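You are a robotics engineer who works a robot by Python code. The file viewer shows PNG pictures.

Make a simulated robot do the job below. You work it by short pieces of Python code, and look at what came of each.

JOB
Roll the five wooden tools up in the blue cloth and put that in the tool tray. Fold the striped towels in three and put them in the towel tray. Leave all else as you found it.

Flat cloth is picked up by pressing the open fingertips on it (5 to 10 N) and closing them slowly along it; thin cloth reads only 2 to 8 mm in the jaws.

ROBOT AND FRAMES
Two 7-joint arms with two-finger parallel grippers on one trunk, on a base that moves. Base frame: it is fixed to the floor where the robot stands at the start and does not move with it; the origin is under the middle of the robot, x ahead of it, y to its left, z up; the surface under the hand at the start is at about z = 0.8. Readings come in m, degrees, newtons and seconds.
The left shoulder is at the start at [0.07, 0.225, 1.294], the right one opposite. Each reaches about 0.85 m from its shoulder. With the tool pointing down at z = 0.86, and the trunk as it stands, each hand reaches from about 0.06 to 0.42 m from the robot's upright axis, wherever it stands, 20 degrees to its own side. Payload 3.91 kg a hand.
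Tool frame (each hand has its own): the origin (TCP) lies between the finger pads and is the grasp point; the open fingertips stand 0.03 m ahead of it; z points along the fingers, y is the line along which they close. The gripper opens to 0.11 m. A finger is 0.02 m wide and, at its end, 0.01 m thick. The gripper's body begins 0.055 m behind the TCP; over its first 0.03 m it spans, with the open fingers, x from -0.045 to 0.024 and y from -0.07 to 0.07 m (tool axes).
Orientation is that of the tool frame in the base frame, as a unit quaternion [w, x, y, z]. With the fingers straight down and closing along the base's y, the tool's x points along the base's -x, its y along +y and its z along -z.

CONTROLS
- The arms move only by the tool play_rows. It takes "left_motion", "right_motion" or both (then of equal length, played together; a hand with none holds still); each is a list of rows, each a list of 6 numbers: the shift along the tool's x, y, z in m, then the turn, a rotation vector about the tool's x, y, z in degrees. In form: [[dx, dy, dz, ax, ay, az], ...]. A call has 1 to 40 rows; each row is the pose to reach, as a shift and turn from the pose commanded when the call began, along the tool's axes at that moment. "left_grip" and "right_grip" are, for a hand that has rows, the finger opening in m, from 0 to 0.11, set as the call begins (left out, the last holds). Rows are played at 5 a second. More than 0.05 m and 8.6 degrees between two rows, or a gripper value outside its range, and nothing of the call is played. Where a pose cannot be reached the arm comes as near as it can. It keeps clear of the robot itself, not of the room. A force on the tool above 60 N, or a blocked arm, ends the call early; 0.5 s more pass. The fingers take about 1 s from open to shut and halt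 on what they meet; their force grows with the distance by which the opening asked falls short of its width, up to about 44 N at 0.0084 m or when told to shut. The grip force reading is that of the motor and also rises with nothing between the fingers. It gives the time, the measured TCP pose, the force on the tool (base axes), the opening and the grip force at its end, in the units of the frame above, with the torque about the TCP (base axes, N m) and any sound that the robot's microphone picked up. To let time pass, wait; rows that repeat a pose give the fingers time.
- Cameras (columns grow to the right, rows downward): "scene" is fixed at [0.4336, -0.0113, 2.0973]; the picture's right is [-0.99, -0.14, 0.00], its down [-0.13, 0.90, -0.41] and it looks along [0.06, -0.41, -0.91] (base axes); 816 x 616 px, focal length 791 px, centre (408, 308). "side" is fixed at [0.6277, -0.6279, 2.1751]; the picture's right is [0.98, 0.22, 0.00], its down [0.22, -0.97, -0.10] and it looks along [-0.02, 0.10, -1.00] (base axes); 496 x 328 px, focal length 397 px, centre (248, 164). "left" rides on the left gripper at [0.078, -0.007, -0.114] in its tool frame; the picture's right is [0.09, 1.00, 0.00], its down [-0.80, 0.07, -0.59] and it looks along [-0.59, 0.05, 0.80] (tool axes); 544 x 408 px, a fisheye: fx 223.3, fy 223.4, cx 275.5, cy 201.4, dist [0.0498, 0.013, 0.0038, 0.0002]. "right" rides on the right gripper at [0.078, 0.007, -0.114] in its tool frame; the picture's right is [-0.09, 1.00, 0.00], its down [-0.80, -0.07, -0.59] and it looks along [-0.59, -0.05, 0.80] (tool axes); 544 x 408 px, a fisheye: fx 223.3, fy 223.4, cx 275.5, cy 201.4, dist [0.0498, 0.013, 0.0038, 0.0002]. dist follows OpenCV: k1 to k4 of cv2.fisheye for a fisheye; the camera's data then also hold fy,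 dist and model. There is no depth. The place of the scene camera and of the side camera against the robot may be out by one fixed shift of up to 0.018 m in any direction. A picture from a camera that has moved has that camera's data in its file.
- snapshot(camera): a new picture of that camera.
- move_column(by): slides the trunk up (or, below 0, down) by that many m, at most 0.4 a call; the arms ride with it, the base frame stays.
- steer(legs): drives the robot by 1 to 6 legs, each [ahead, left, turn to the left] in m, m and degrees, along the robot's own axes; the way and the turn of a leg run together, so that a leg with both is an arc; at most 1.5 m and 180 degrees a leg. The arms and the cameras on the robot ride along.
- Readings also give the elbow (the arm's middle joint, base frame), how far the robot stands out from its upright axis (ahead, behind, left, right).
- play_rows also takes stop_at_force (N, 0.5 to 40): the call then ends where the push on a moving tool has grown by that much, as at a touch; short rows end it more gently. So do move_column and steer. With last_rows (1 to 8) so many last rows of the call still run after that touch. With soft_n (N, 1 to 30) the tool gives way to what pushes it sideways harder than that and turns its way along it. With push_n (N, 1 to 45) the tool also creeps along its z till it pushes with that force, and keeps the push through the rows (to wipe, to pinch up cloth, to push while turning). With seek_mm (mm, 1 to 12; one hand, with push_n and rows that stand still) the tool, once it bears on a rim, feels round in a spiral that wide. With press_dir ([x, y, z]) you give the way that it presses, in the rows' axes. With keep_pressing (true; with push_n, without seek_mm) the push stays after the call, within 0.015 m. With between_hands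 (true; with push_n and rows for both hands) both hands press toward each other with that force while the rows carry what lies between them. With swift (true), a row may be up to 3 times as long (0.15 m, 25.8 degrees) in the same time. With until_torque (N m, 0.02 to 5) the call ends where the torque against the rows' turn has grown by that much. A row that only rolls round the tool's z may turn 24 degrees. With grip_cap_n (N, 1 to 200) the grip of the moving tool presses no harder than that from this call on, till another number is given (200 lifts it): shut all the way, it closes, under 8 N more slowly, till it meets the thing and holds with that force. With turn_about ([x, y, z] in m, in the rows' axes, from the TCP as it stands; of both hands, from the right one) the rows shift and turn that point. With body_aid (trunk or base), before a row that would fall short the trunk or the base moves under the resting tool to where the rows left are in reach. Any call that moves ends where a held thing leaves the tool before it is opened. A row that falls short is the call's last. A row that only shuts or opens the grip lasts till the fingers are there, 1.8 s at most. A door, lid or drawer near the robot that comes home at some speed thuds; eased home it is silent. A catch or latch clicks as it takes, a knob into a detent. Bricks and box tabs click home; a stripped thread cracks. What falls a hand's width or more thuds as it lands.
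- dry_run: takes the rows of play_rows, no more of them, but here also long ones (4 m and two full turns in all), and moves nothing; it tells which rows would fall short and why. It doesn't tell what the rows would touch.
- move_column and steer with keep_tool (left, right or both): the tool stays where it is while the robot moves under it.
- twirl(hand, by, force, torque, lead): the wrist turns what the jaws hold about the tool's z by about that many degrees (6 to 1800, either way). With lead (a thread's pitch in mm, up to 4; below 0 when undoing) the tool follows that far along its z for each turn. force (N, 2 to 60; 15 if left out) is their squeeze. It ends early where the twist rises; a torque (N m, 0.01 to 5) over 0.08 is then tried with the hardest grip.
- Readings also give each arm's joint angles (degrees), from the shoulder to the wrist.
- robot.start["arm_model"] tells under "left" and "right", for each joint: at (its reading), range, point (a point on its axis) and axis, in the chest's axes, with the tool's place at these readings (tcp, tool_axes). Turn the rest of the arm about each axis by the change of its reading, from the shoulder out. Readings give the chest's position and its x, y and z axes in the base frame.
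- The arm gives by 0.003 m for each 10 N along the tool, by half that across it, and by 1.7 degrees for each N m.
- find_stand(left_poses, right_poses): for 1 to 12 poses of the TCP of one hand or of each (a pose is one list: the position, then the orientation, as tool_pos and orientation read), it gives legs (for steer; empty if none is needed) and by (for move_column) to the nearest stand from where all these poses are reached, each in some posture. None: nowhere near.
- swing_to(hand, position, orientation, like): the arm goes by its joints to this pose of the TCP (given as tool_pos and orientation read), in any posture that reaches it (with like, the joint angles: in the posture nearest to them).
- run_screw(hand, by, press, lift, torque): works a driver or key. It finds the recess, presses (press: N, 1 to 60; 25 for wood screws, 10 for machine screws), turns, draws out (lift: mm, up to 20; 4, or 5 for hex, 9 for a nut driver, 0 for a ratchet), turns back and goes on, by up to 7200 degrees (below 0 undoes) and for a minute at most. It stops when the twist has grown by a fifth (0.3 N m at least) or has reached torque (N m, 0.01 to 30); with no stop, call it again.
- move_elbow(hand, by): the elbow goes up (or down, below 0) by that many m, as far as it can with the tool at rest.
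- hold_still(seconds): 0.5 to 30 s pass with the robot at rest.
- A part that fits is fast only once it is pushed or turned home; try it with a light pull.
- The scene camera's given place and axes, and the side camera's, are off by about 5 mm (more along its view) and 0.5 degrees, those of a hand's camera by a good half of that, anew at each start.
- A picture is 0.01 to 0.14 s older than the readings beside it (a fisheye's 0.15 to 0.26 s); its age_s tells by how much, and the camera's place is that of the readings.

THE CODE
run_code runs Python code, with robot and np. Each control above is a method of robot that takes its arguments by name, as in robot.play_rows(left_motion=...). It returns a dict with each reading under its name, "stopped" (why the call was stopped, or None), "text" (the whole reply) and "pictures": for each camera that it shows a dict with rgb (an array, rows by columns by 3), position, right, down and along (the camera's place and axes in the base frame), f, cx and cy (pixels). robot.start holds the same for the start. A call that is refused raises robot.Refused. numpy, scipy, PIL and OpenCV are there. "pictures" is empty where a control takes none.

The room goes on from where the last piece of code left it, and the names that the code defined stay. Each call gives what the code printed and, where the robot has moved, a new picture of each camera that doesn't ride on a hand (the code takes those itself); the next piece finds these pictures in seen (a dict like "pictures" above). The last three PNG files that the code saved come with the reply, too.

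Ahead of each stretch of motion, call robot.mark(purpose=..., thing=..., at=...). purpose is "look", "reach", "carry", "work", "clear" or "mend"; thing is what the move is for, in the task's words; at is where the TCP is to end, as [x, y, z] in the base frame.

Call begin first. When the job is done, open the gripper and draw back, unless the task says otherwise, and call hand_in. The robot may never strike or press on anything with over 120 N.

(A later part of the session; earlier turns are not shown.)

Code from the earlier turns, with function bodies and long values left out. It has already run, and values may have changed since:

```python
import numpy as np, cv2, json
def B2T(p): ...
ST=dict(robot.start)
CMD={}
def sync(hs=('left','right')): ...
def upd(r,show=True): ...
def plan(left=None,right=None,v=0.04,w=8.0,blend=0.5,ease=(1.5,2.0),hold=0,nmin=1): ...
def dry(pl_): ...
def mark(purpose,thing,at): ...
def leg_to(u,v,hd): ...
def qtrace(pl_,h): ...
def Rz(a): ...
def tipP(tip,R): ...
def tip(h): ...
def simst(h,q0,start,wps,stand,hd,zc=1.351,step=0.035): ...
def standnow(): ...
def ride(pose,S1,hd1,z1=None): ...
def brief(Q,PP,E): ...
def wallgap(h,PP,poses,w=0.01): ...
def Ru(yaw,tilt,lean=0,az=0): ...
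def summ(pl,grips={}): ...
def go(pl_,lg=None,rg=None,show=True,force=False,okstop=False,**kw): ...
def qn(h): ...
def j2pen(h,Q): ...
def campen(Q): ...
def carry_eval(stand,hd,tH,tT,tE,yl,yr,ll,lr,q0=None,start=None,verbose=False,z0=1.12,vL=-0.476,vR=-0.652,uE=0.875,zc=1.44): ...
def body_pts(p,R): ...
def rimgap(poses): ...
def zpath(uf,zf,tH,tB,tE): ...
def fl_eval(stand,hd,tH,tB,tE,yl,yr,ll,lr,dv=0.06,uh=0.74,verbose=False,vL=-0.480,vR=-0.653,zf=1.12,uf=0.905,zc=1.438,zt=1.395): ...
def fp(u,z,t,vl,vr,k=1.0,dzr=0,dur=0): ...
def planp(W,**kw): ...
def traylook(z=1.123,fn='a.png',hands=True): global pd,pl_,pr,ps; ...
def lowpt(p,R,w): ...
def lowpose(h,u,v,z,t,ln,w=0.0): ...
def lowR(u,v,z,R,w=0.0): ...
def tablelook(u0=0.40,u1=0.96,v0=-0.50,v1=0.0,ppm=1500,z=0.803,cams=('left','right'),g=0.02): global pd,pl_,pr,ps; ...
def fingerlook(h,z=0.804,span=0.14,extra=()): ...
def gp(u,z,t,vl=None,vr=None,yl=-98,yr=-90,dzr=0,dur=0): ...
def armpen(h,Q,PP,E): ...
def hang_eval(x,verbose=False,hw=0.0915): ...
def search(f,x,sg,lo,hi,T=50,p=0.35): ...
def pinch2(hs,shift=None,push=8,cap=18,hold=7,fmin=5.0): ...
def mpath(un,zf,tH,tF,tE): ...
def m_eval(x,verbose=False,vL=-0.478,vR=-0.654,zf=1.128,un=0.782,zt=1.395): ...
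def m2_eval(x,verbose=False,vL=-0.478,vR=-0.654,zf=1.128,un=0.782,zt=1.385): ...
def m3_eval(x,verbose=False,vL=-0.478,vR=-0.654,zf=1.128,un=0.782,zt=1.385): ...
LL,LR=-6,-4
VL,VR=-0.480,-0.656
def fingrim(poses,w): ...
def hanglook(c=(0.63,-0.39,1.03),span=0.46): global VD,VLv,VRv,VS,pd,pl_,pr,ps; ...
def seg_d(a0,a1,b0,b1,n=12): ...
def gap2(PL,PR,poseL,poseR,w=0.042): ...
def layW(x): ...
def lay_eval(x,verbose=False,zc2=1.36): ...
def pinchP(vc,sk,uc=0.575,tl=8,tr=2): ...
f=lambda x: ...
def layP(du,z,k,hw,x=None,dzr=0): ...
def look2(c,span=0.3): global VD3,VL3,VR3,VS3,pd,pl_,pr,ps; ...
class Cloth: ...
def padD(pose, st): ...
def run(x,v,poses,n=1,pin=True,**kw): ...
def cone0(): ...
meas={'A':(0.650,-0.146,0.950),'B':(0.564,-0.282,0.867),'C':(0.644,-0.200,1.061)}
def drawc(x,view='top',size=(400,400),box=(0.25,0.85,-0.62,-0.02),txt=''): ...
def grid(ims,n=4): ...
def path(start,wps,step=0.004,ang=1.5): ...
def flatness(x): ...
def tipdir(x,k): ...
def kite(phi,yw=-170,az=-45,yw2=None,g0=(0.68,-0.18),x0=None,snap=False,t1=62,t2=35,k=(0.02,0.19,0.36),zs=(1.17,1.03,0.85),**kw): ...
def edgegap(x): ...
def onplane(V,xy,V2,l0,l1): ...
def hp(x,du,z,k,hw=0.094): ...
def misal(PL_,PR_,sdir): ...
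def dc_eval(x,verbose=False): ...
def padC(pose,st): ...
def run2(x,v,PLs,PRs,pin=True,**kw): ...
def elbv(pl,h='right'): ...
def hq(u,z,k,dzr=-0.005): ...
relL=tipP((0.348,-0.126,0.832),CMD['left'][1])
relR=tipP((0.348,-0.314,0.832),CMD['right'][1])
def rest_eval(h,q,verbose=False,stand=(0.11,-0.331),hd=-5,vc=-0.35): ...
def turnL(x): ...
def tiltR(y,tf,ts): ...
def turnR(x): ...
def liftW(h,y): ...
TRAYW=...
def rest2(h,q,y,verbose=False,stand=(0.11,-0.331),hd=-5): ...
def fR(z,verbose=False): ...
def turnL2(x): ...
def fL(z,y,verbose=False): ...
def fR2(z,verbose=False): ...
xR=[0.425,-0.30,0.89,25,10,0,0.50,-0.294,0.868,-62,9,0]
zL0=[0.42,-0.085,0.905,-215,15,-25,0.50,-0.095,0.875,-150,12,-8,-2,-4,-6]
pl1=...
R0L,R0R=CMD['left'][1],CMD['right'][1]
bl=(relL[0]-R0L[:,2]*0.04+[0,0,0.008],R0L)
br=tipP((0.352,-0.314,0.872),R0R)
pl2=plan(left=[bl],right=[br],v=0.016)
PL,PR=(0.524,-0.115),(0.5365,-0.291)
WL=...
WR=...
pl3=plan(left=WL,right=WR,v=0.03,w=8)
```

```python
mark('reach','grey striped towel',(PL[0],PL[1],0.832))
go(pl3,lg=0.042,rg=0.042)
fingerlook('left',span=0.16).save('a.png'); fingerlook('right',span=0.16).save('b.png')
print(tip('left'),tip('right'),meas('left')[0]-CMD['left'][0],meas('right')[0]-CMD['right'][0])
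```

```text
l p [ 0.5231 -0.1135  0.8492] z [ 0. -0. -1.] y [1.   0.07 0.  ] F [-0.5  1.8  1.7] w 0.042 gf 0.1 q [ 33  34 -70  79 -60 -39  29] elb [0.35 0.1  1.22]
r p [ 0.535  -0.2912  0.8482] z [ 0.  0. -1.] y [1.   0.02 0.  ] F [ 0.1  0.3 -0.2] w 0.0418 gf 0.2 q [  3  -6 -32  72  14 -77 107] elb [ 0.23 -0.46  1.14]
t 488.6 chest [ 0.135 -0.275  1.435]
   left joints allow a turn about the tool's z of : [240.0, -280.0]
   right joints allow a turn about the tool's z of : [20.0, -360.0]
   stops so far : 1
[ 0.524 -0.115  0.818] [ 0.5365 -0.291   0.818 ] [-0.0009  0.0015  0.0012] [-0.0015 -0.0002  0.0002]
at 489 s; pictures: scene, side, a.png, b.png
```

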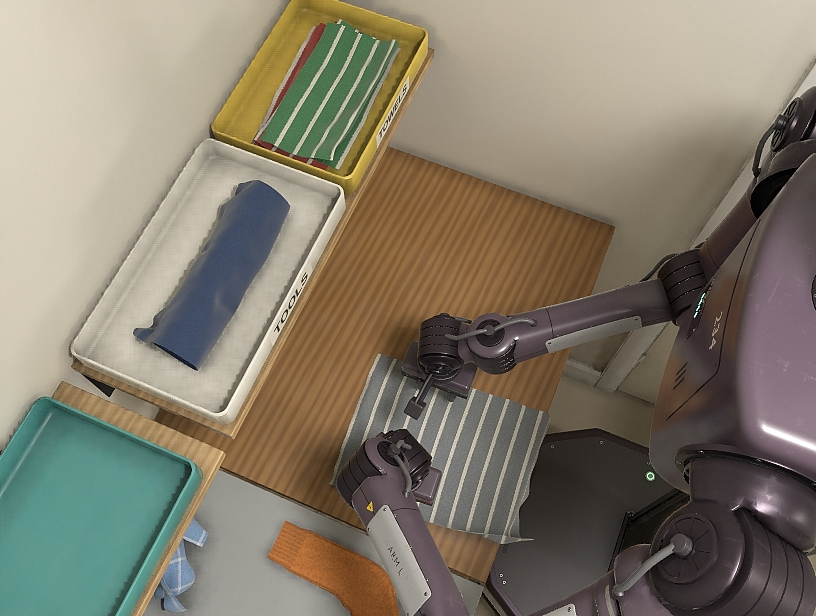

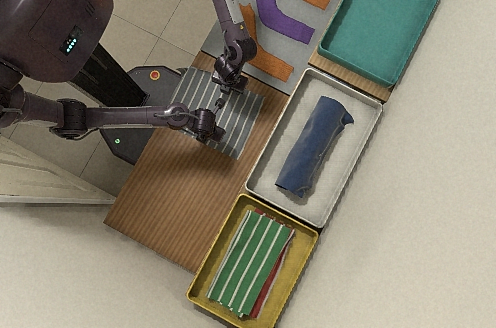

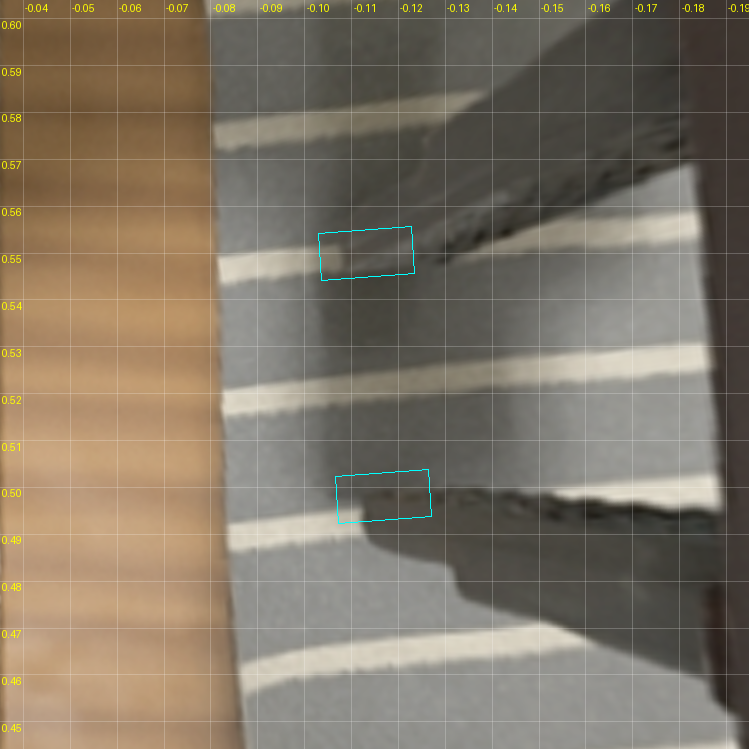

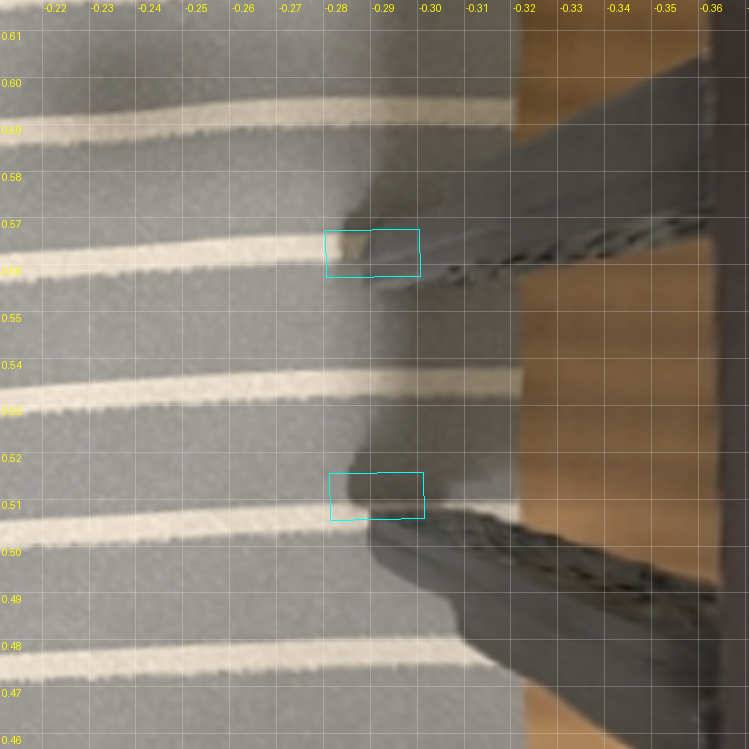

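```python
tL=tipP((0.5228,-0.1155,0.8015),Ru(-86,0)); tR=tipP((0.536,-0.2905,0.8015),Ru(-89,0))
mark('reach','grey striped towel',tL[0])
go(plan(left=[tL],right=[tR],v=0.008),show=True)
mark('work','grey striped towel',tL[0])
r=pinch2(['left','right'],push=9,cap=22,fmin=6.0)
fingerlook('left',span=0.16).save('a.png'); fingerlook('right',span=0.16).save('b.png')
```

```text
l p [ 0.522  -0.1147  0.8324] z [ 0.01 -0.   -1.  ] y [1.   0.07 0.01] F [-1.1  1.4  0.6] w 0.042 gf 0.1 q [ 32  33 -71  76 -56 -39  26] elb [0.35 0.09 1.22]
r p [ 0.5352 -0.2911  0.832 ] z [ 0.  0. -1.] y [1.   0.02 0.  ] F [ 0.2  1.3 -0.2] w 0.0418 gf 0.1 q [  3  -6 -30  68  14 -74 106] elb [ 0.24 -0.46  1.14]
t 490.2 chest [ 0.135 -0.275  1.435]
   left joints allow a turn about the tool's z of : [240.0, -280.0]
   right joints allow a turn about the tool's z of : [10.0, -360.0]
   stops so far : 1
press {'left': array([ 0.5226, -0.1151,  0.8008]), 'right': array([ 0.5354, -0.2908,  0.8014])} {'left': 7.27, 'right': 7.7} {'left': 10.8, 'right': 10.0}
l p [ 0.5241 -0.116   0.8308] z [ 0.01 -0.   -1.  ] y [1.   0.07 0.01] F [-0.3  1.8 10.8] w 0.0022 gf 22.4 q [ 32  32 -71  74 -56 -39  26] elb [0.35 0.09 1.22]
r p [ 0.537  -0.2904  0.8314] z [ 0.  0. -1.] y [1.   0.02 0.  ] F [1.7 1.3 8.6] w 0.0022 gf 22.6 q [  4  -7 -30  67  14 -73 106] elb [ 0.24 -0.46  1.14]
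t 495.2 chest [ 0.134 -0.276  1.435]
   left_mean force : [0.4, 1.7, 9.03]
   right_mean force : [1.36, 0.43, 8.89]
   left joints allow a turn about the tool's z of : [240.0, -280.0]
   right joints allow a turn about the tool's z of : [0.0, -360.0]
   stops so far : 1
at 495 s; pictures: scene, side, a.png, b.png
```

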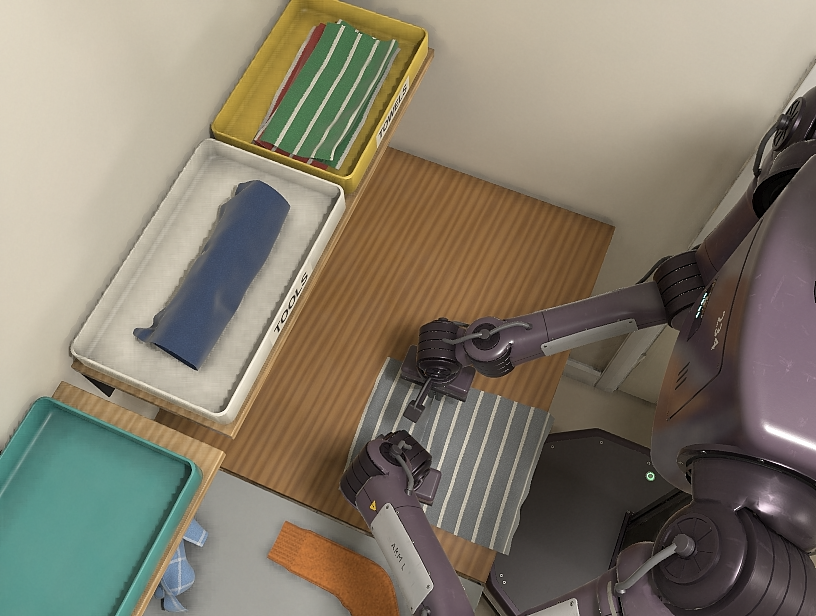

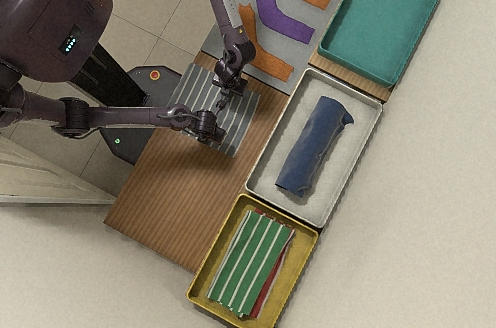

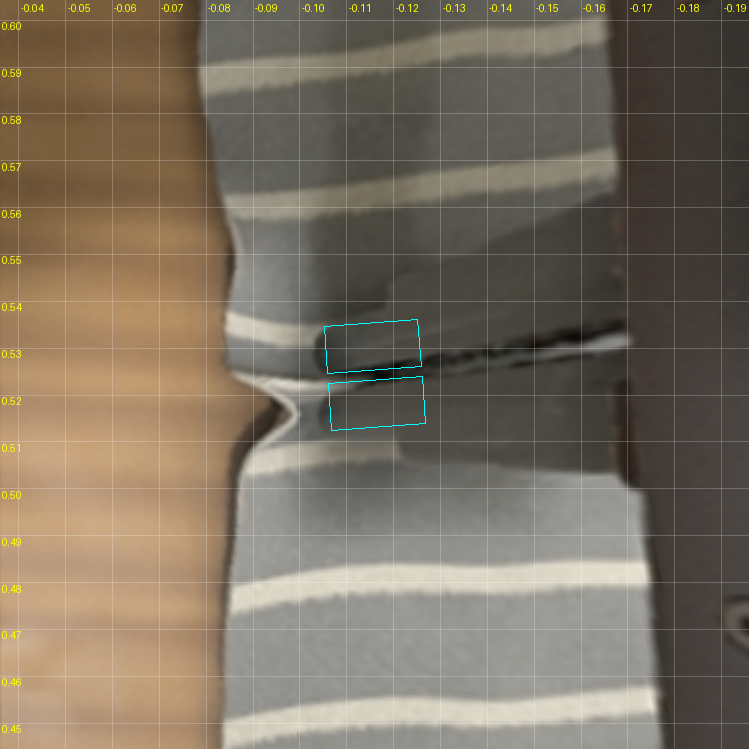

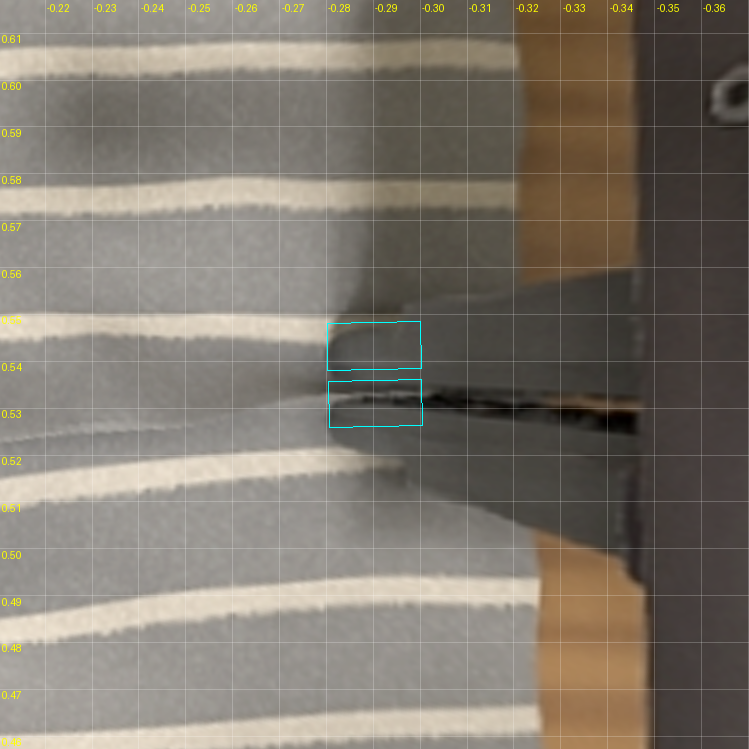

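```python
sync()
s0,h0,zc0=standnow()
def pairW(u,vc,z,t,rot,ll,lr):
    d=Rz(rot)@np.array([0,0.088,0]); c=np.array([u,vc,z])
    return tipP(c+d,Ru(-90,t,ll,rot)),tipP(c-d,Ru(-90,t,lr,rot))
def liftP(y):
    ua,va,ta,ra,ub,vb,tb,rb,uc,vc,tc,rc,lr,ll=y[:14]
    return [pairW(0.532,-0.203,0.85,2,4,0,0),pairW(ua,va,0.99,ta,ra,ll*.3,lr*.3),pairW(ub,vb,1.19,tb,rb,ll*.7,lr*.7),pairW(uc,vc,1.385,tc,rc,ll,lr)]
def fAll(y,verbose=False):
    stand=(y[14],y[15]); hd=y[16]; W=liftP(y); pen=0
    for i,h in enumerate(('left','right')):
        ln=LL if h=='left' else LR; vt=VL if h=='left' else VR
        lift=[w[i] for w in W]
        Q0,PP0,E0=simst(h,qn(h),CMD[h],lift,s0,h0,zc0,step=0.05)
        hov=ride(lift[-1],stand,hd,zc0)
        Wt=[tipP((0.735,vt,1.385),Ru(-90,76,ln))]+[tipP((u,vt,z+0.005),Ru(-90,t,ln)) for u,z,t in TRAYW]
        Q,PP,E=simst(h,Q0[-1],hov,Wt,stand,hd,zc0,step=0.05)
        e0=ride((PP0[-1,3],np.eye(3)),stand,hd,zc0)[0]
        th=hov[0]+hov[1][:,2]*.03
        if verbose: print(h,'hov',th.round(3),'elb',e0.round(3),'\n  lift',brief(Q0,PP0,E0),'\n  tray',brief(Q,PP,E),'J4<%.0f'%max(Q[:,3].max(),Q0[:,3].max()))
        pen+=armpen(h,Q0[2:],PP0,E0)+armpen(h,Q,PP,E)+300*max(0,-0.625-e0[1])+200*max(0,th[0]-0.74)+200*max(0,(lift[-1][0]+lift[-1][1][:,2]*.03)[0]-0.74)
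    pen+=8*(abs(y[1]+0.204)+abs(y[5]-y[1])+abs(y[9]-y[5])+abs(y[9]+0.40))+0.03*(abs(y[3]-4)+abs(y[7]-y[3])+abs(y[11]-y[7])+abs(y[11]-5))+0.05*(abs(y[12])+abs(y[13]))
    return pen
y0=[0.56,-0.205,20,4,0.65,-0.20,55,8,0.715,-0.20,76,14,4,-4,0.11,-0.331,-5]
loY=[0.53,-0.30,0,-10,0.58,-0.38,20,-15,0.66,-0.42,60,-15,-10,-12,0.09,-0.345,-10]; hiY=[0.62,-0.15,40,25,0.66,-0.12,70,30,0.735,-0.12,82,30,12,8,0.13,-0.30,0]
sgY=[.02,.02,6,5,.02,.03,6,5,.015,.03,4,5,4,4,.008,.008,2]
print(fAll(np.array(y0),True))
yA=search(fAll,y0,sgY,loY,hiY,T=70,p=0.25); print(fAll(yA,True))
```

```text
left hov [ 0.685 -0.221  1.385] elb [ 0.409 -0.015  1.632] 
  lift [ 137.   25. -123.  129.  -84.  -45.  116.] J2>25 J6>-66 |J5|<84 J4>85 ev 0.07 sh 0.133 
  tray [ 112.   -9. -116.   89.  -68.  -37.  101.] J2>-16 J6>-44 |J5|<83 J4>38 ev -0.23 sh 0.111 J4<132
right hov [ 0.713 -0.395  1.385] elb [ 0.308 -0.59   1.175] 
  lift [ 26.   5. -29. 122.   5. -68. 104.] J2>-3 J6>-85 |J5|<29 J4>80 ev -0.62 sh 0.145 
  tray [ 11.  -9.  18. 120. -23. -69.  91.] J2>-9 J6>-84 |J5|<25 J4>72 ev -0.60 sh 0.111 J4<124
21.02649463064166
779 12.09 [  0.556  -0.201  17.379   5.724   0.66   -0.203  46.629   7.762   0.702  -0.208  76.     12.722   4.603   1.615   0.107  -0.345 -10.   ]
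left hov [ 0.678 -0.291  1.385] elb [ 0.407 -0.12   1.669] 
  lift [ 144.   12. -128.  129.  -84.  -35.  129.] J2>12 J6>-54 |J5|<84 J4>85 ev 0.00 sh 0.133 
  tray [ 120.   -6. -124.   97.  -66.  -33.  111.] J2>-6 J6>-35 |J5|<81 J4>59 ev -0.23 sh 0.118 J4<129
right hov [ 0.686 -0.467  1.385] elb [ 0.272 -0.622  1.17 ] 
  lift [ 24.   6. -30. 125.  11. -69.  99.] J2>-3 J6>-88 |J5|<21 J4>80 ev -0.56 sh 0.145 
  tray [ 11.  -6.   5. 116. -12. -68.  89.] J2>-6 J6>-83 |J5|<12 J4>73 ev -0.61 sh 0.116 J4<125
12.085481798126835
at 495 s; pictures: none, as the robot has not moved
```

```python
loY=[0.53,-0.30,0,-10,0.58,-0.38,20,-15,0.66,-0.42,60,-10,-10,-20,0.09,-0.345,-8]; hiY=[0.62,-0.15,40,25,0.66,-0.12,70,30,0.735,-0.12,82,15,22,8,0.13,-0.30,0]
y0=[0.56,-0.205,20,4,0.655,-0.20,53,4,0.72,-0.20,76,4,14,-10,0.11,-0.331,-5]
print(fAll(np.array(y0),True))
yA=search(fAll,y0,sgY,loY,hiY,T=70,p=0.2); print(fAll(yA,True))
```

```text
left hov [ 0.706 -0.22   1.385] elb [0.37  0.129 1.363] 
  lift [ 59.  60. -46. 132. -48. -58.  24.] J2>36 J6>-60 |J5|<70 J4>85 ev 0.12 sh 0.133 
  tray [ 65.   4. -68.  90. -63. -83.  43.] J2>-7 J6>-85 |J5|<68 J4>41 ev -0.19 sh 0.111 J4<134
right hov [ 0.703 -0.396  1.385] elb [ 0.297 -0.581  1.168] 
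  lift [ 23.   4. -29. 124.   9. -68. 101.] J2>-3 J6>-83 |J5|<23 J4>80 ev -0.57 sh 0.145 
  tray [ 11. -11.  18. 120. -19. -69.  85.] J2>-11 J6>-85 |J5|<22 J4>73 ev -0.59 sh 0.111 J4<125
11.80974269670065
814 5.45 [ 0.587 -0.205 24.006  3.599  0.66  -0.206 52.908  3.457  0.722 -0.233 78.289  4.548 11.918 -5.653  0.095 -0.345 -7.761]
left hov [ 0.692 -0.296  1.385] elb [0.424 0.056 1.363] 
  lift [ 67.  49. -55. 129. -60. -72.  36.] J2>36 J6>-72 |J5|<71 J4>85 ev 0.12 sh 0.133 
  tray [ 67.   9. -68.  91. -71. -80.  53.] J2>0 J6>-84 |J5|<71 J4>50 ev -0.18 sh 0.115 J4<131
right hov [ 0.682 -0.472  1.385] elb [ 0.25  -0.601  1.159] 
  lift [ 19.   3. -23. 126.   4. -64. 100.] J2>-3 J6>-81 |J5|<26 J4>80 ev -0.58 sh 0.145 
  tray [ 12.  -3.   7. 115. -16. -67.  94.] J2>-4 J6>-83 |J5|<16 J4>71 ev -0.61 sh 0.114 J4<127
5.44689177819254
at 495 s; pictures: none, as the robot has not moved
```

```python
yL=[0.565,-0.205,22,4,0.65,-0.206,53,4,0.712,-0.222,77,4,12,-6,0.10,-0.338,-6.5]
print(fAll(np.array(yL),True))
W=liftP(yL); W.insert(3,pairW(0.68,-0.215,1.335,71,4,-5.5,11))
pl4=planp(W,v=0.035,ease=(2.5,3.0))
summ(pl4,{'left':0.002,'right':0.002}); print(len(pl4['left'])); print(dry(pl4))
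```

```text
left hov [ 0.688 -0.264  1.385] elb [0.413 0.076 1.357] 
  lift [ 64.  50. -49. 131. -66. -69.  39.] J2>36 J6>-69 |J5|<76 J4>85 ev 0.12 sh 0.133 
  tray [ 72.   5. -73.  88. -75. -77.  60.] J2>-4 J6>-84 |J5|<75 J4>42 ev -0.19 sh 0.110 J4<133
right hov [ 0.681 -0.44   1.385] elb [ 0.271 -0.614  1.166] 
  lift [ 22.   8. -29. 127.  11. -67. 102.] J2>-3 J6>-82 |J5|<25 J4>80 ev -0.59 sh 0.145 
  tray [ 12.  -7.  12. 117. -17. -68.  90.] J2>-7 J6>-83 |J5|<18 J4>68 ev -0.61 sh 0.111 J4<128
8.52751598960559
 check left 20 rows {'shelf': 0.084, 'wall': 0.553, 'back': 0.251, 'body_z': 0.095, 'tip_z': 0.011, 'err': 0.0} q_end [ 65.  51. -50. 131. -62. -68.  37.]
 check right 20 rows {'shelf': 0.071, 'wall': 0.076, 'back': 0.237, 'body_z': 0.095, 'tip_z': 0.011, 'err': 0.0} q_end [ 23.   8. -29. 126.  11. -67. 102.]
     left minJ2 32 (J1 33) minJ6 -69 |J5| 79 |J3| 71 J4 76-134 J7 27..52 elbv 0.097 
     right minJ2 -6 (J1 4) minJ6 -82 |J5| 26 |J3| 48 J4 69-129 J7 102..111 elbv -0.594 
     gap (np.float64(0.028), 0)
20
every row is in reach
at 495 s; pictures: scene, side
```

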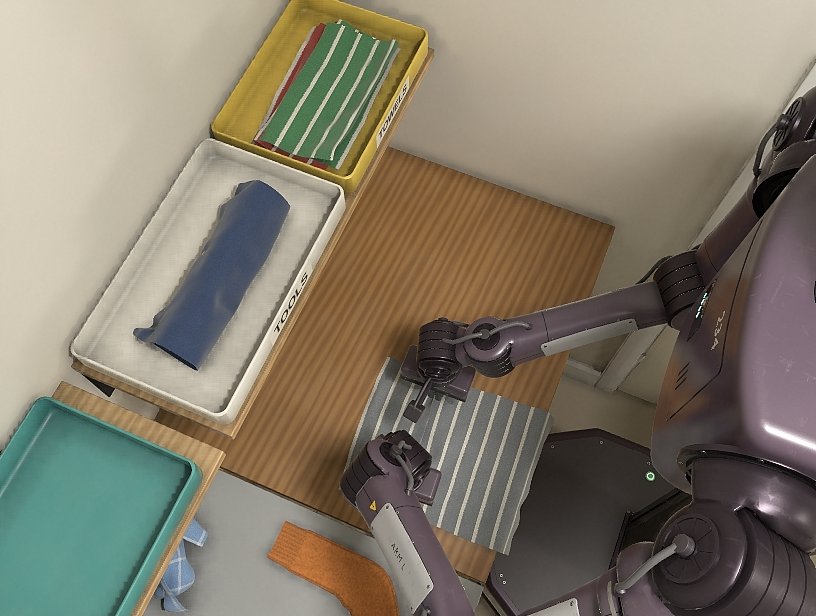

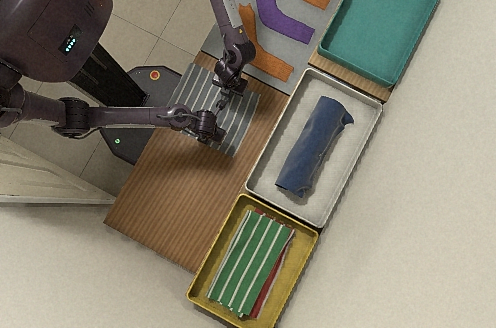

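```python
mark('carry','grey striped towel',pl4['left'][-1][0])
go(pl4)
c=(tip('left')+tip('right'))/2
hanglook(c=(c[0],c[1],c[2]-0.09),span=0.46)
```

```text
l p [ 0.6791 -0.1315  1.3865] z [ 0.97 -0.03 -0.23] y [0.23 0.01 0.97] F [ 2.5  5.1 -1.1] w 0.0022 gf 22.0 q [ 64  52 -50 132 -61 -68  36] elb [0.38 0.18 1.36]
r p [ 0.6912 -0.3173  1.3863] z [ 0.94  0.27 -0.22] y [0.23 0.02 0.97] F [ 2.6  2.8 -0.4] w 0.0022 gf 22.5 q [ 24  10 -32 127  13 -68 103] elb [ 0.33 -0.55  1.17]
t 499.8 chest [ 0.136 -0.276  1.435]
   left joints allow a turn about the tool's z of : [260.0, -310.0]
   right joints allow a turn about the tool's z of : [50.0, -360.0]
   stops so far : 1
at 500 s; pictures: scene, side, a.png, b.png
```

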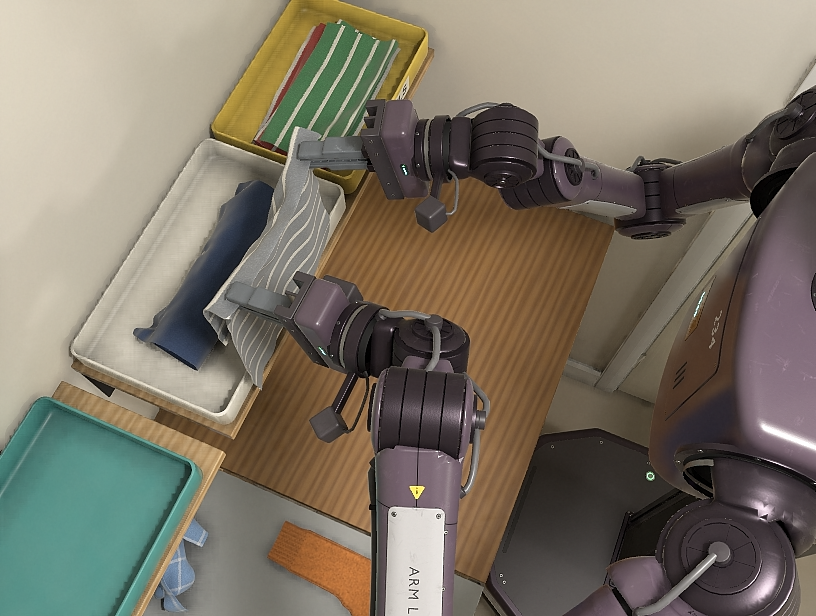

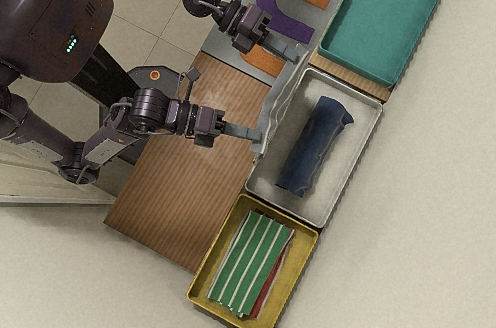

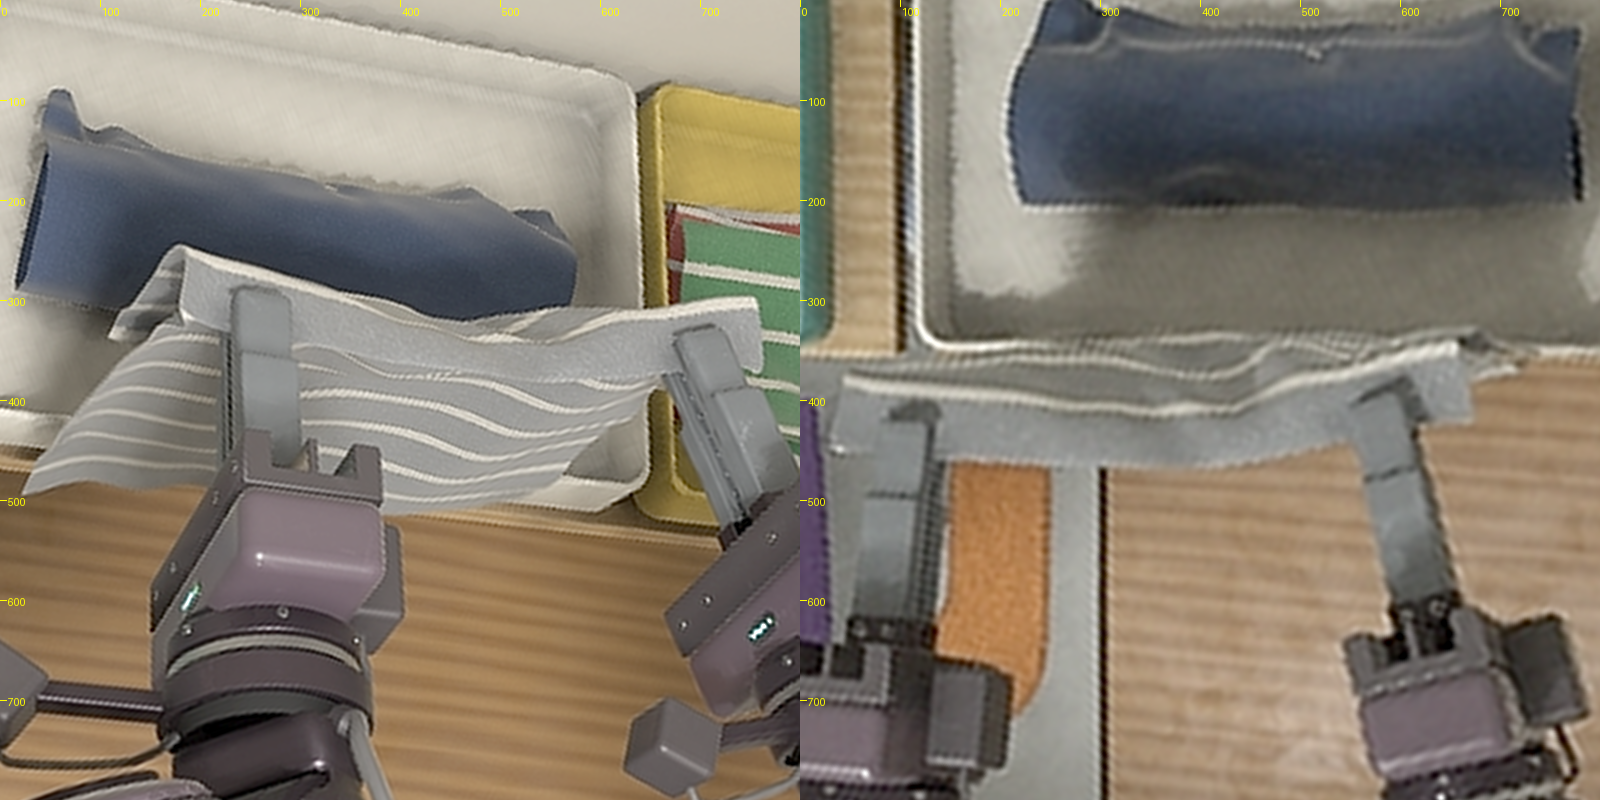

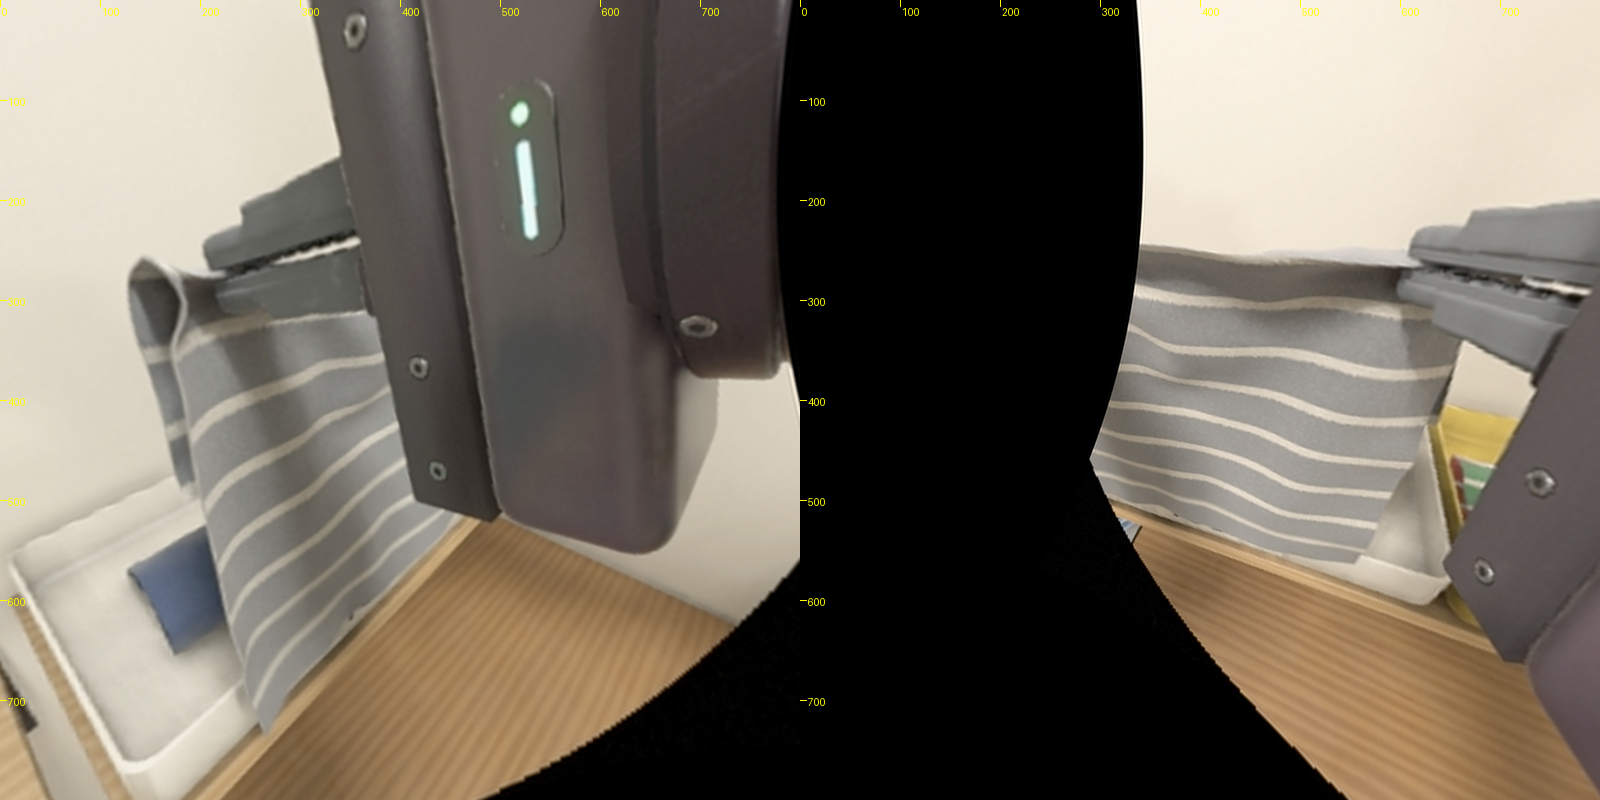

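```python
s0,h0,zc0=standnow()
def fS(x,verbose=False):
    stand=(x[0],x[1]); hd=x[2]; ll,lr=x[3],x[4]; pen=0
    for h in('left','right'):
        ln=ll if h=='left' else lr; vt=VL if h=='left' else VR
        hov=ride(CMD[h],stand,hd,zc0)
        Wt=[tipP((0.735,vt,1.388),Ru(-90,76,ln))]+[tipP((u,vt,z+0.005),Ru(-90,t,ln)) for u,z,t in TRAYW]
        Q,PP,E=simst(h,qn(h),hov,Wt,stand,hd,zc0,step=0.03)
        e0=ride((B2T(ST[h+'_elbow']),np.eye(3)),stand,hd,zc0)[0]; th=hov[0]+hov[1][:,2]*.03
        wg=wallgap(h,PP,Wt+[hov]); rg=rimgap(Wt[3:])
        if verbose: print(h,'hov',th.round(3),'elb',e0.round(3),'\n  tray',brief(Q,PP,E),'J4<%.0f'%Q[:,3].max(),'wall %.3f rim %.3f'%(wg,rg))
        pen+=armpen(h,Q,PP,E)+300*max(0,-0.625-e0[1])+300*max(0,0.03-wg)+500*max(0,0.012-rg)
    return pen
for x in ([0.104,-0.338,-5,-6,-4],[0.10,-0.338,-6.5,-6,-4],[0.095,-0.345,-7,-6,-4],[0.10,-0.345,-5,-6,-4],[0.10,-0.345,-5,-12,-4],[0.10,-0.335,-7,-10,-2]):
    print(x,round(fS(x,True),2))
```

```text
left hov [ 0.69  -0.249  1.385] elb [0.393 0.088 1.359] 
  tray [ 70.   4. -72.  88. -72. -78.  56.] J2>-7 J6>-84 |J5|<74 J4>39 ev -0.20 sh 0.098 J4<127 wall 0.219 rim 0.051
right hov [ 0.687 -0.425  1.385] elb [ 0.285 -0.627  1.17 ] 
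  tray [ 11.  -8.  15. 119. -18. -69.  89.] J2>-8 J6>-85 |J5|<19 J4>68 ev -0.60 sh 0.100 J4<127 wall 0.040 rim 0.052
[0.104, -0.338, -5, -6, -4] 5.73
left hov [ 0.688 -0.264  1.385] elb [0.4   0.08  1.359] 
  tray [ 70.   6. -71.  89. -73. -78.  56.] J2>-6 J6>-84 |J5|<73 J4>37 ev -0.20 sh 0.100 J4<127 wall 0.219 rim 0.051
right hov [ 0.681 -0.44   1.385] elb [ 0.273 -0.632  1.17 ] 
  tray [ 12.  -6.  12. 117. -17. -68.  90.] J2>-6 J6>-84 |J5|<18 J4>64 ev -0.61 sh 0.102 J4<127 wall 0.040 rim 0.052
[0.1, -0.338, -6.5, -6, -4] 5.35
left hov [ 0.684 -0.276  1.385] elb [0.399 0.071 1.359] 
  tray [ 70.   8. -71.  90. -72. -78.  56.] J2>-8 J6>-83 |J5|<72 J4>30 ev -0.22 sh 0.105 J4<126 wall 0.219 rim 0.051
right hov [ 0.675 -0.452  1.385] elb [ 0.266 -0.64   1.17 ] 
  tray [ 12.  -4.   8. 116. -15. -68.  92.] J2>-5 J6>-84 |J5|<15 J4>66 ev -0.61 sh 0.098 J4<126 wall 0.040 rim 0.052
[0.095, -0.345, -7, -6, -4] 8.25
left hov [ 0.686 -0.256  1.385] elb [0.389 0.081 1.359] 
  tray [ 70.   5. -72.  89. -71. -77.  55.] J2>-8 J6>-83 |J5|<73 J4>36 ev -0.21 sh 0.100 J4<127 wall 0.219 rim 0.051
right hov [ 0.683 -0.432  1.385] elb [ 0.281 -0.634  1.17 ] 
  tray [ 10.  -6.  12. 119. -16. -68.  90.] J2>-6 J6>-85 |J5|<17 J4>67 ev -0.61 sh 0.100 J4<127 wall 0.040 rim 0.052
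[0.1, -0.345, -5, -6, -4] 5.49
left hov [ 0.686 -0.256  1.385] elb [0.389 0.081 1.359] 
  tray [ 71.  13. -76.  96. -55. -71.  44.] J2>-2 J6>-77 |J5|<67 J4>43 ev -0.18 sh 0.098 J4<127 wall 0.229 rim 0.044
right hov [ 0.683 -0.432  1.385] elb [ 0.281 -0.634  1.17 ] 
  tray [ 10.  -6.  12. 119. -16. -68.  90.] J2>-6 J6>-85 |J5|<17 J4>67 ev -0.61 sh 0.100 J4<127 wall 0.040 rim 0.052
[0.1, -0.345, -5, -12, -4] 5.22
left hov [ 0.689 -0.266  1.385] elb [0.404 0.081 1.359] 
  tray [ 71.  11. -74.  94. -62. -74.  49.] J2>-3 J6>-79 |J5|<69 J4>40 ev -0.19 sh 0.100 J4<127 wall 0.225 rim 0.047
right hov [ 0.68  -0.442  1.385] elb [ 0.271 -0.63   1.17 ] 
  tray [ 14. -12.  17. 116. -23. -69.  88.] J2>-12 J6>-84 |J5|<25 J4>62 ev -0.60 sh 0.102 J4<127 wall 0.034 rim 0.053
[0.1, -0.335, -7, -10, -2] 10.12
at 500 s; pictures: none, as the robot has not moved
```

```python
S=(0.11,-0.332); hd=-5.5
mark('carry','grey striped towel',ride(CMD['left'],S,hd)[0])
r=robot.steer(legs=[leg_to(S[0],S[1],hd)]); upd(r); sync()
s0,h0,zc0=standnow(); print(standnow(),tip('left'),tip('right'))
```

```text
l p [ 0.6701 -0.2521  1.3867] z [ 0.97 -0.13 -0.23] y [ 0.23 -0.01  0.97] F [-2.1  5.4 -1.1] w 0.0022 gf 22.5 q [ 64  52 -50 132 -60 -68  36] elb [0.41 0.09 1.36]
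r p [ 0.6627 -0.4378  1.3867] z [ 0.96  0.18 -0.22] y [ 0.23 -0.01  0.97] F [ 5.   2.1 -0.6] w 0.0022 gf 22.6 q [ 23  10 -31 127  13 -68 103] elb [ 0.29 -0.62  1.17]
t 502.0 chest [ 0.115 -0.341  1.435]
   stops so far : 1
(array([ 0.1119, -0.3362]), -5.600000000000001, 1.4352) [ 0.699  -0.2559  1.3799] [ 0.6914 -0.4324  1.38  ]
at 502 s; pictures: scene, side
```

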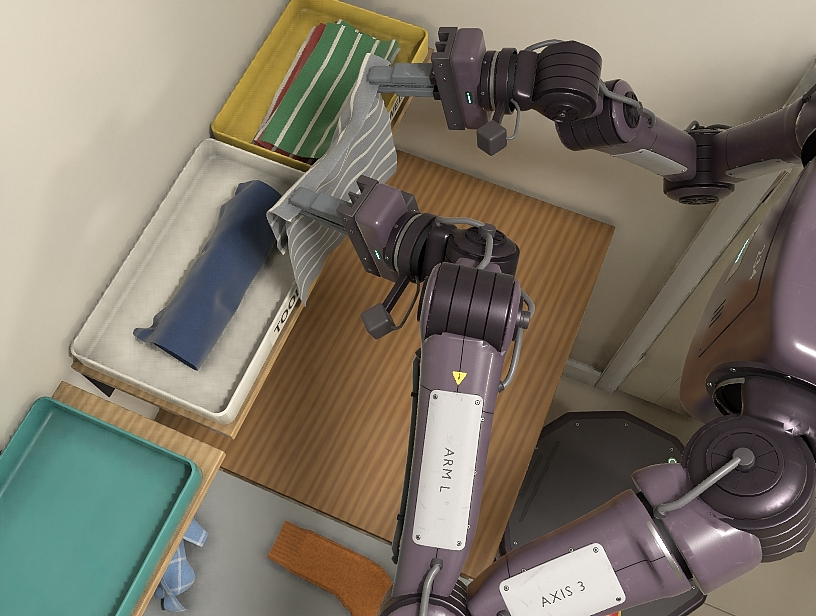

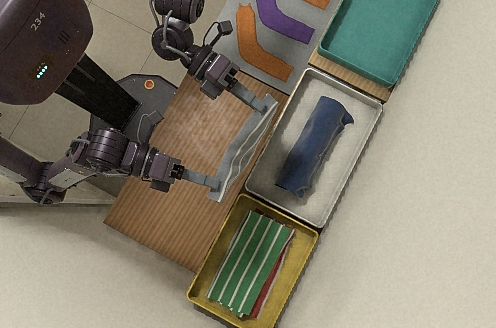

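```python
LL,LR=-7,-4
def hp(u,z,t,vc=-0.568,ll=None,lr=None,du=0,dz=0):
    return tipP((u,vc+0.088,z),Ru(-90,t,LL if ll is None else ll)),tipP((u+du,vc-0.088,z+dz),Ru(-90,t,LR if lr is None else lr))
W=[hp(0.712,1.393,77,vc=-0.45,ll=-7,lr=5),hp(0.738,1.395,76,vc=-0.555,ll=-7,lr=-2.5),hp(0.768,1.388,73)]
pl5=planp(W,v=0.026,ease=(2,4))
summ(pl5,{'left':0.002,'right':0.002}); print(len(pl5['left']),elbv(pl5).min())
Qr=qtrace(pl5,'right')
if elbv(pl5).min()>-0.635 and Qr[:,1].min()>-8:
    mark('carry','grey striped towel',pl5['left'][-1][0]); go(pl5)
    hanglook(c=(0.79,-0.568,1.24),span=0.46)
```

```text
check left 13 rows {'shelf': 0.192, 'wall': 0.216, 'back': 0.188, 'body_z': 0.464, 'tip_z': 0.57, 'err': 0.0} q_end [ 83.   8. -69.  87. -56. -75.  36.]
 check right 13 rows {'shelf': 0.193, 'wall': 0.035, 'back': 0.188, 'body_z': 0.297, 'tip_z': 0.57, 'err': 0.0} q_end [ 30.  -4.  10. 111. -15. -68.  93.]
     left minJ2 8 (J1 83) minJ6 -84 |J5| 72 |J3| 69 J4 87-130 J7 36..38 elbv -0.128 
     right minJ2 -9 (J1 23) minJ6 -68 |J5| 18 |J3| 28 J4 111-127 J7 92..102 elbv -0.614 
     gap (np.float64(0.035), 12)
13 -0.6142516192763183
at 502 s; pictures: none, as the robot has not moved
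```

```python
for l1,l2,l3 in((5,-2.5,-4),(1,-4,-4),(-1,-5,-5),(0,-6,-6),(-3,-6,-5)):
    W=[hp(0.712,1.393,77,vc=-0.45,ll=-7,lr=l1),hp(0.738,1.395,76,vc=-0.555,ll=-7,lr=l2),hp(0.768,1.388,73,lr=l3)]
    pl5=planp(W,v=0.026,ease=(2,4)); Qr=qtrace(pl5,'right')
    print(l1,l2,l3,'J2',Qr[:,1].round(0),'ev',elbv(pl5).min().round(3),Qr[-1].round(0))
    Wt=[tipP((u,VR,z+0.005),Ru(-90,t,l3)) for u,z,t in TRAYW]
    print('    ',brief(*simst('right',Qr[-1],pl5['right'][-1],Wt,s0,h0,zc0,step=0.02)))
```

```text
5 -2.5 -4 J2 [ 8.  5.  2. -1. -4. -7. -8. -9. -9. -7. -5. -4. -4.] ev -0.614 [ 30.  -4.  10. 111. -15. -68.  93.]
     [ 10.  -9.  15. 120. -19. -69.  88.] J2>-9 J6>-86 |J5|<19 J4>66 ev -0.60 sh 0.105
1 -4 -4 J2 [ 9.  9.  8.  7.  6.  4.  1. -1. -3. -4. -4. -4. -4.] ev -0.619 [ 30.  -4.  10. 111. -15. -68.  92.]
     [ 10. -10.  15. 120. -18. -69.  87.] J2>-10 J6>-86 |J5|<18 J4>66 ev -0.60 sh 0.105
-1 -5 -5 J2 [10. 10. 11. 12. 11.  9.  6.  3. -0. -2. -2. -2. -2.] ev -0.635 [ 30.  -2.   8. 112. -12. -68.  92.]
     [  9.  -7.  13. 120. -15. -69.  88.] J2>-7 J6>-86 |J5|<15 J4>66 ev -0.60 sh 0.104
0 -6 -6 J2 [ 9. 10. 10. 10.  9.  7.  6.  3.  2.  1.  0.  0.  0.] ev -0.625 [ 30.   0.   6. 112.  -9. -68.  93.]
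     [  8.  -4.  10. 121. -12. -68.  90.] J2>-4 J6>-86 |J5|<12 J4>67 ev -0.61 sh 0.104
-3 -6 -5 J2 [10. 12. 14. 16. 16. 14. 11.  7.  3. -0. -1. -2. -2.] ev -0.656 [ 30.  -2.   8. 112. -12. -68.  92.]
     [  9.  -7.  13. 120. -15. -69.  88.] J2>-7 J6>-86 |J5|<15 J4>66 ev -0.60 sh 0.104
at 502 s; pictures: none, as the robot has not moved
```

```python
LL,LR=-7,-5.5
W=[hp(0.712,1.393,77,vc=-0.45,lr=0.5),hp(0.738,1.395,76,vc=-0.555,lr=-5.5),hp(0.768,1.388,73)]
pl5=planp(W,v=0.026,ease=(2,4))
summ(pl5,{'left':0.002,'right':0.002})
mark('carry','grey striped towel',pl5['left'][-1][0]); go(pl5)
hanglook(c=(0.79,-0.568,1.24),span=0.46)
```

```text
check left 13 rows {'shelf': 0.192, 'wall': 0.216, 'back': 0.188, 'body_z': 0.464, 'tip_z': 0.57, 'err': 0.0} q_end [ 83.   8. -69.  87. -56. -75.  36.]
 check right 13 rows {'shelf': 0.193, 'wall': 0.037, 'back': 0.188, 'body_z': 0.304, 'tip_z': 0.57, 'err': 0.0} q_end [ 30.  -1.   7. 112. -11. -68.  93.]
     left minJ2 8 (J1 83) minJ6 -84 |J5| 72 |J3| 69 J4 87-130 J7 36..38 elbv -0.128 
     right minJ2 -1 (J1 28) minJ6 -68 |J5| 11 |J3| 29 J4 112-127 J7 93..102 elbv -0.621 
     gap (np.float64(0.031), 10)
l p [ 0.7391 -0.4719  1.3967] z [ 0.95 -0.12 -0.28] y [0.29 0.01 0.96] F [ 0.1  2.4 -1.2] w 0.0022 gf 22.1 q [ 80   8 -67  89 -54 -78  32] elb [ 0.5  -0.12  1.39]
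r p [ 0.7409 -0.6483  1.3969] z [ 0.95 -0.09 -0.3 ] y [0.3  0.   0.96] F [1.5 3.3 0. ] w 0.0022 gf 22.5 q [ 30  -1   6 113 -10 -69  92] elb [ 0.32 -0.58  1.18]
t 505.7 chest [ 0.117 -0.338  1.435]
   left joints allow a turn about the tool's z of : [250.0, -280.0]
   right joints allow a turn about the tool's z of : [40.0, -360.0]
   stops so far : 1
at 506 s; pictures: scene, side, a.png, b.png
```

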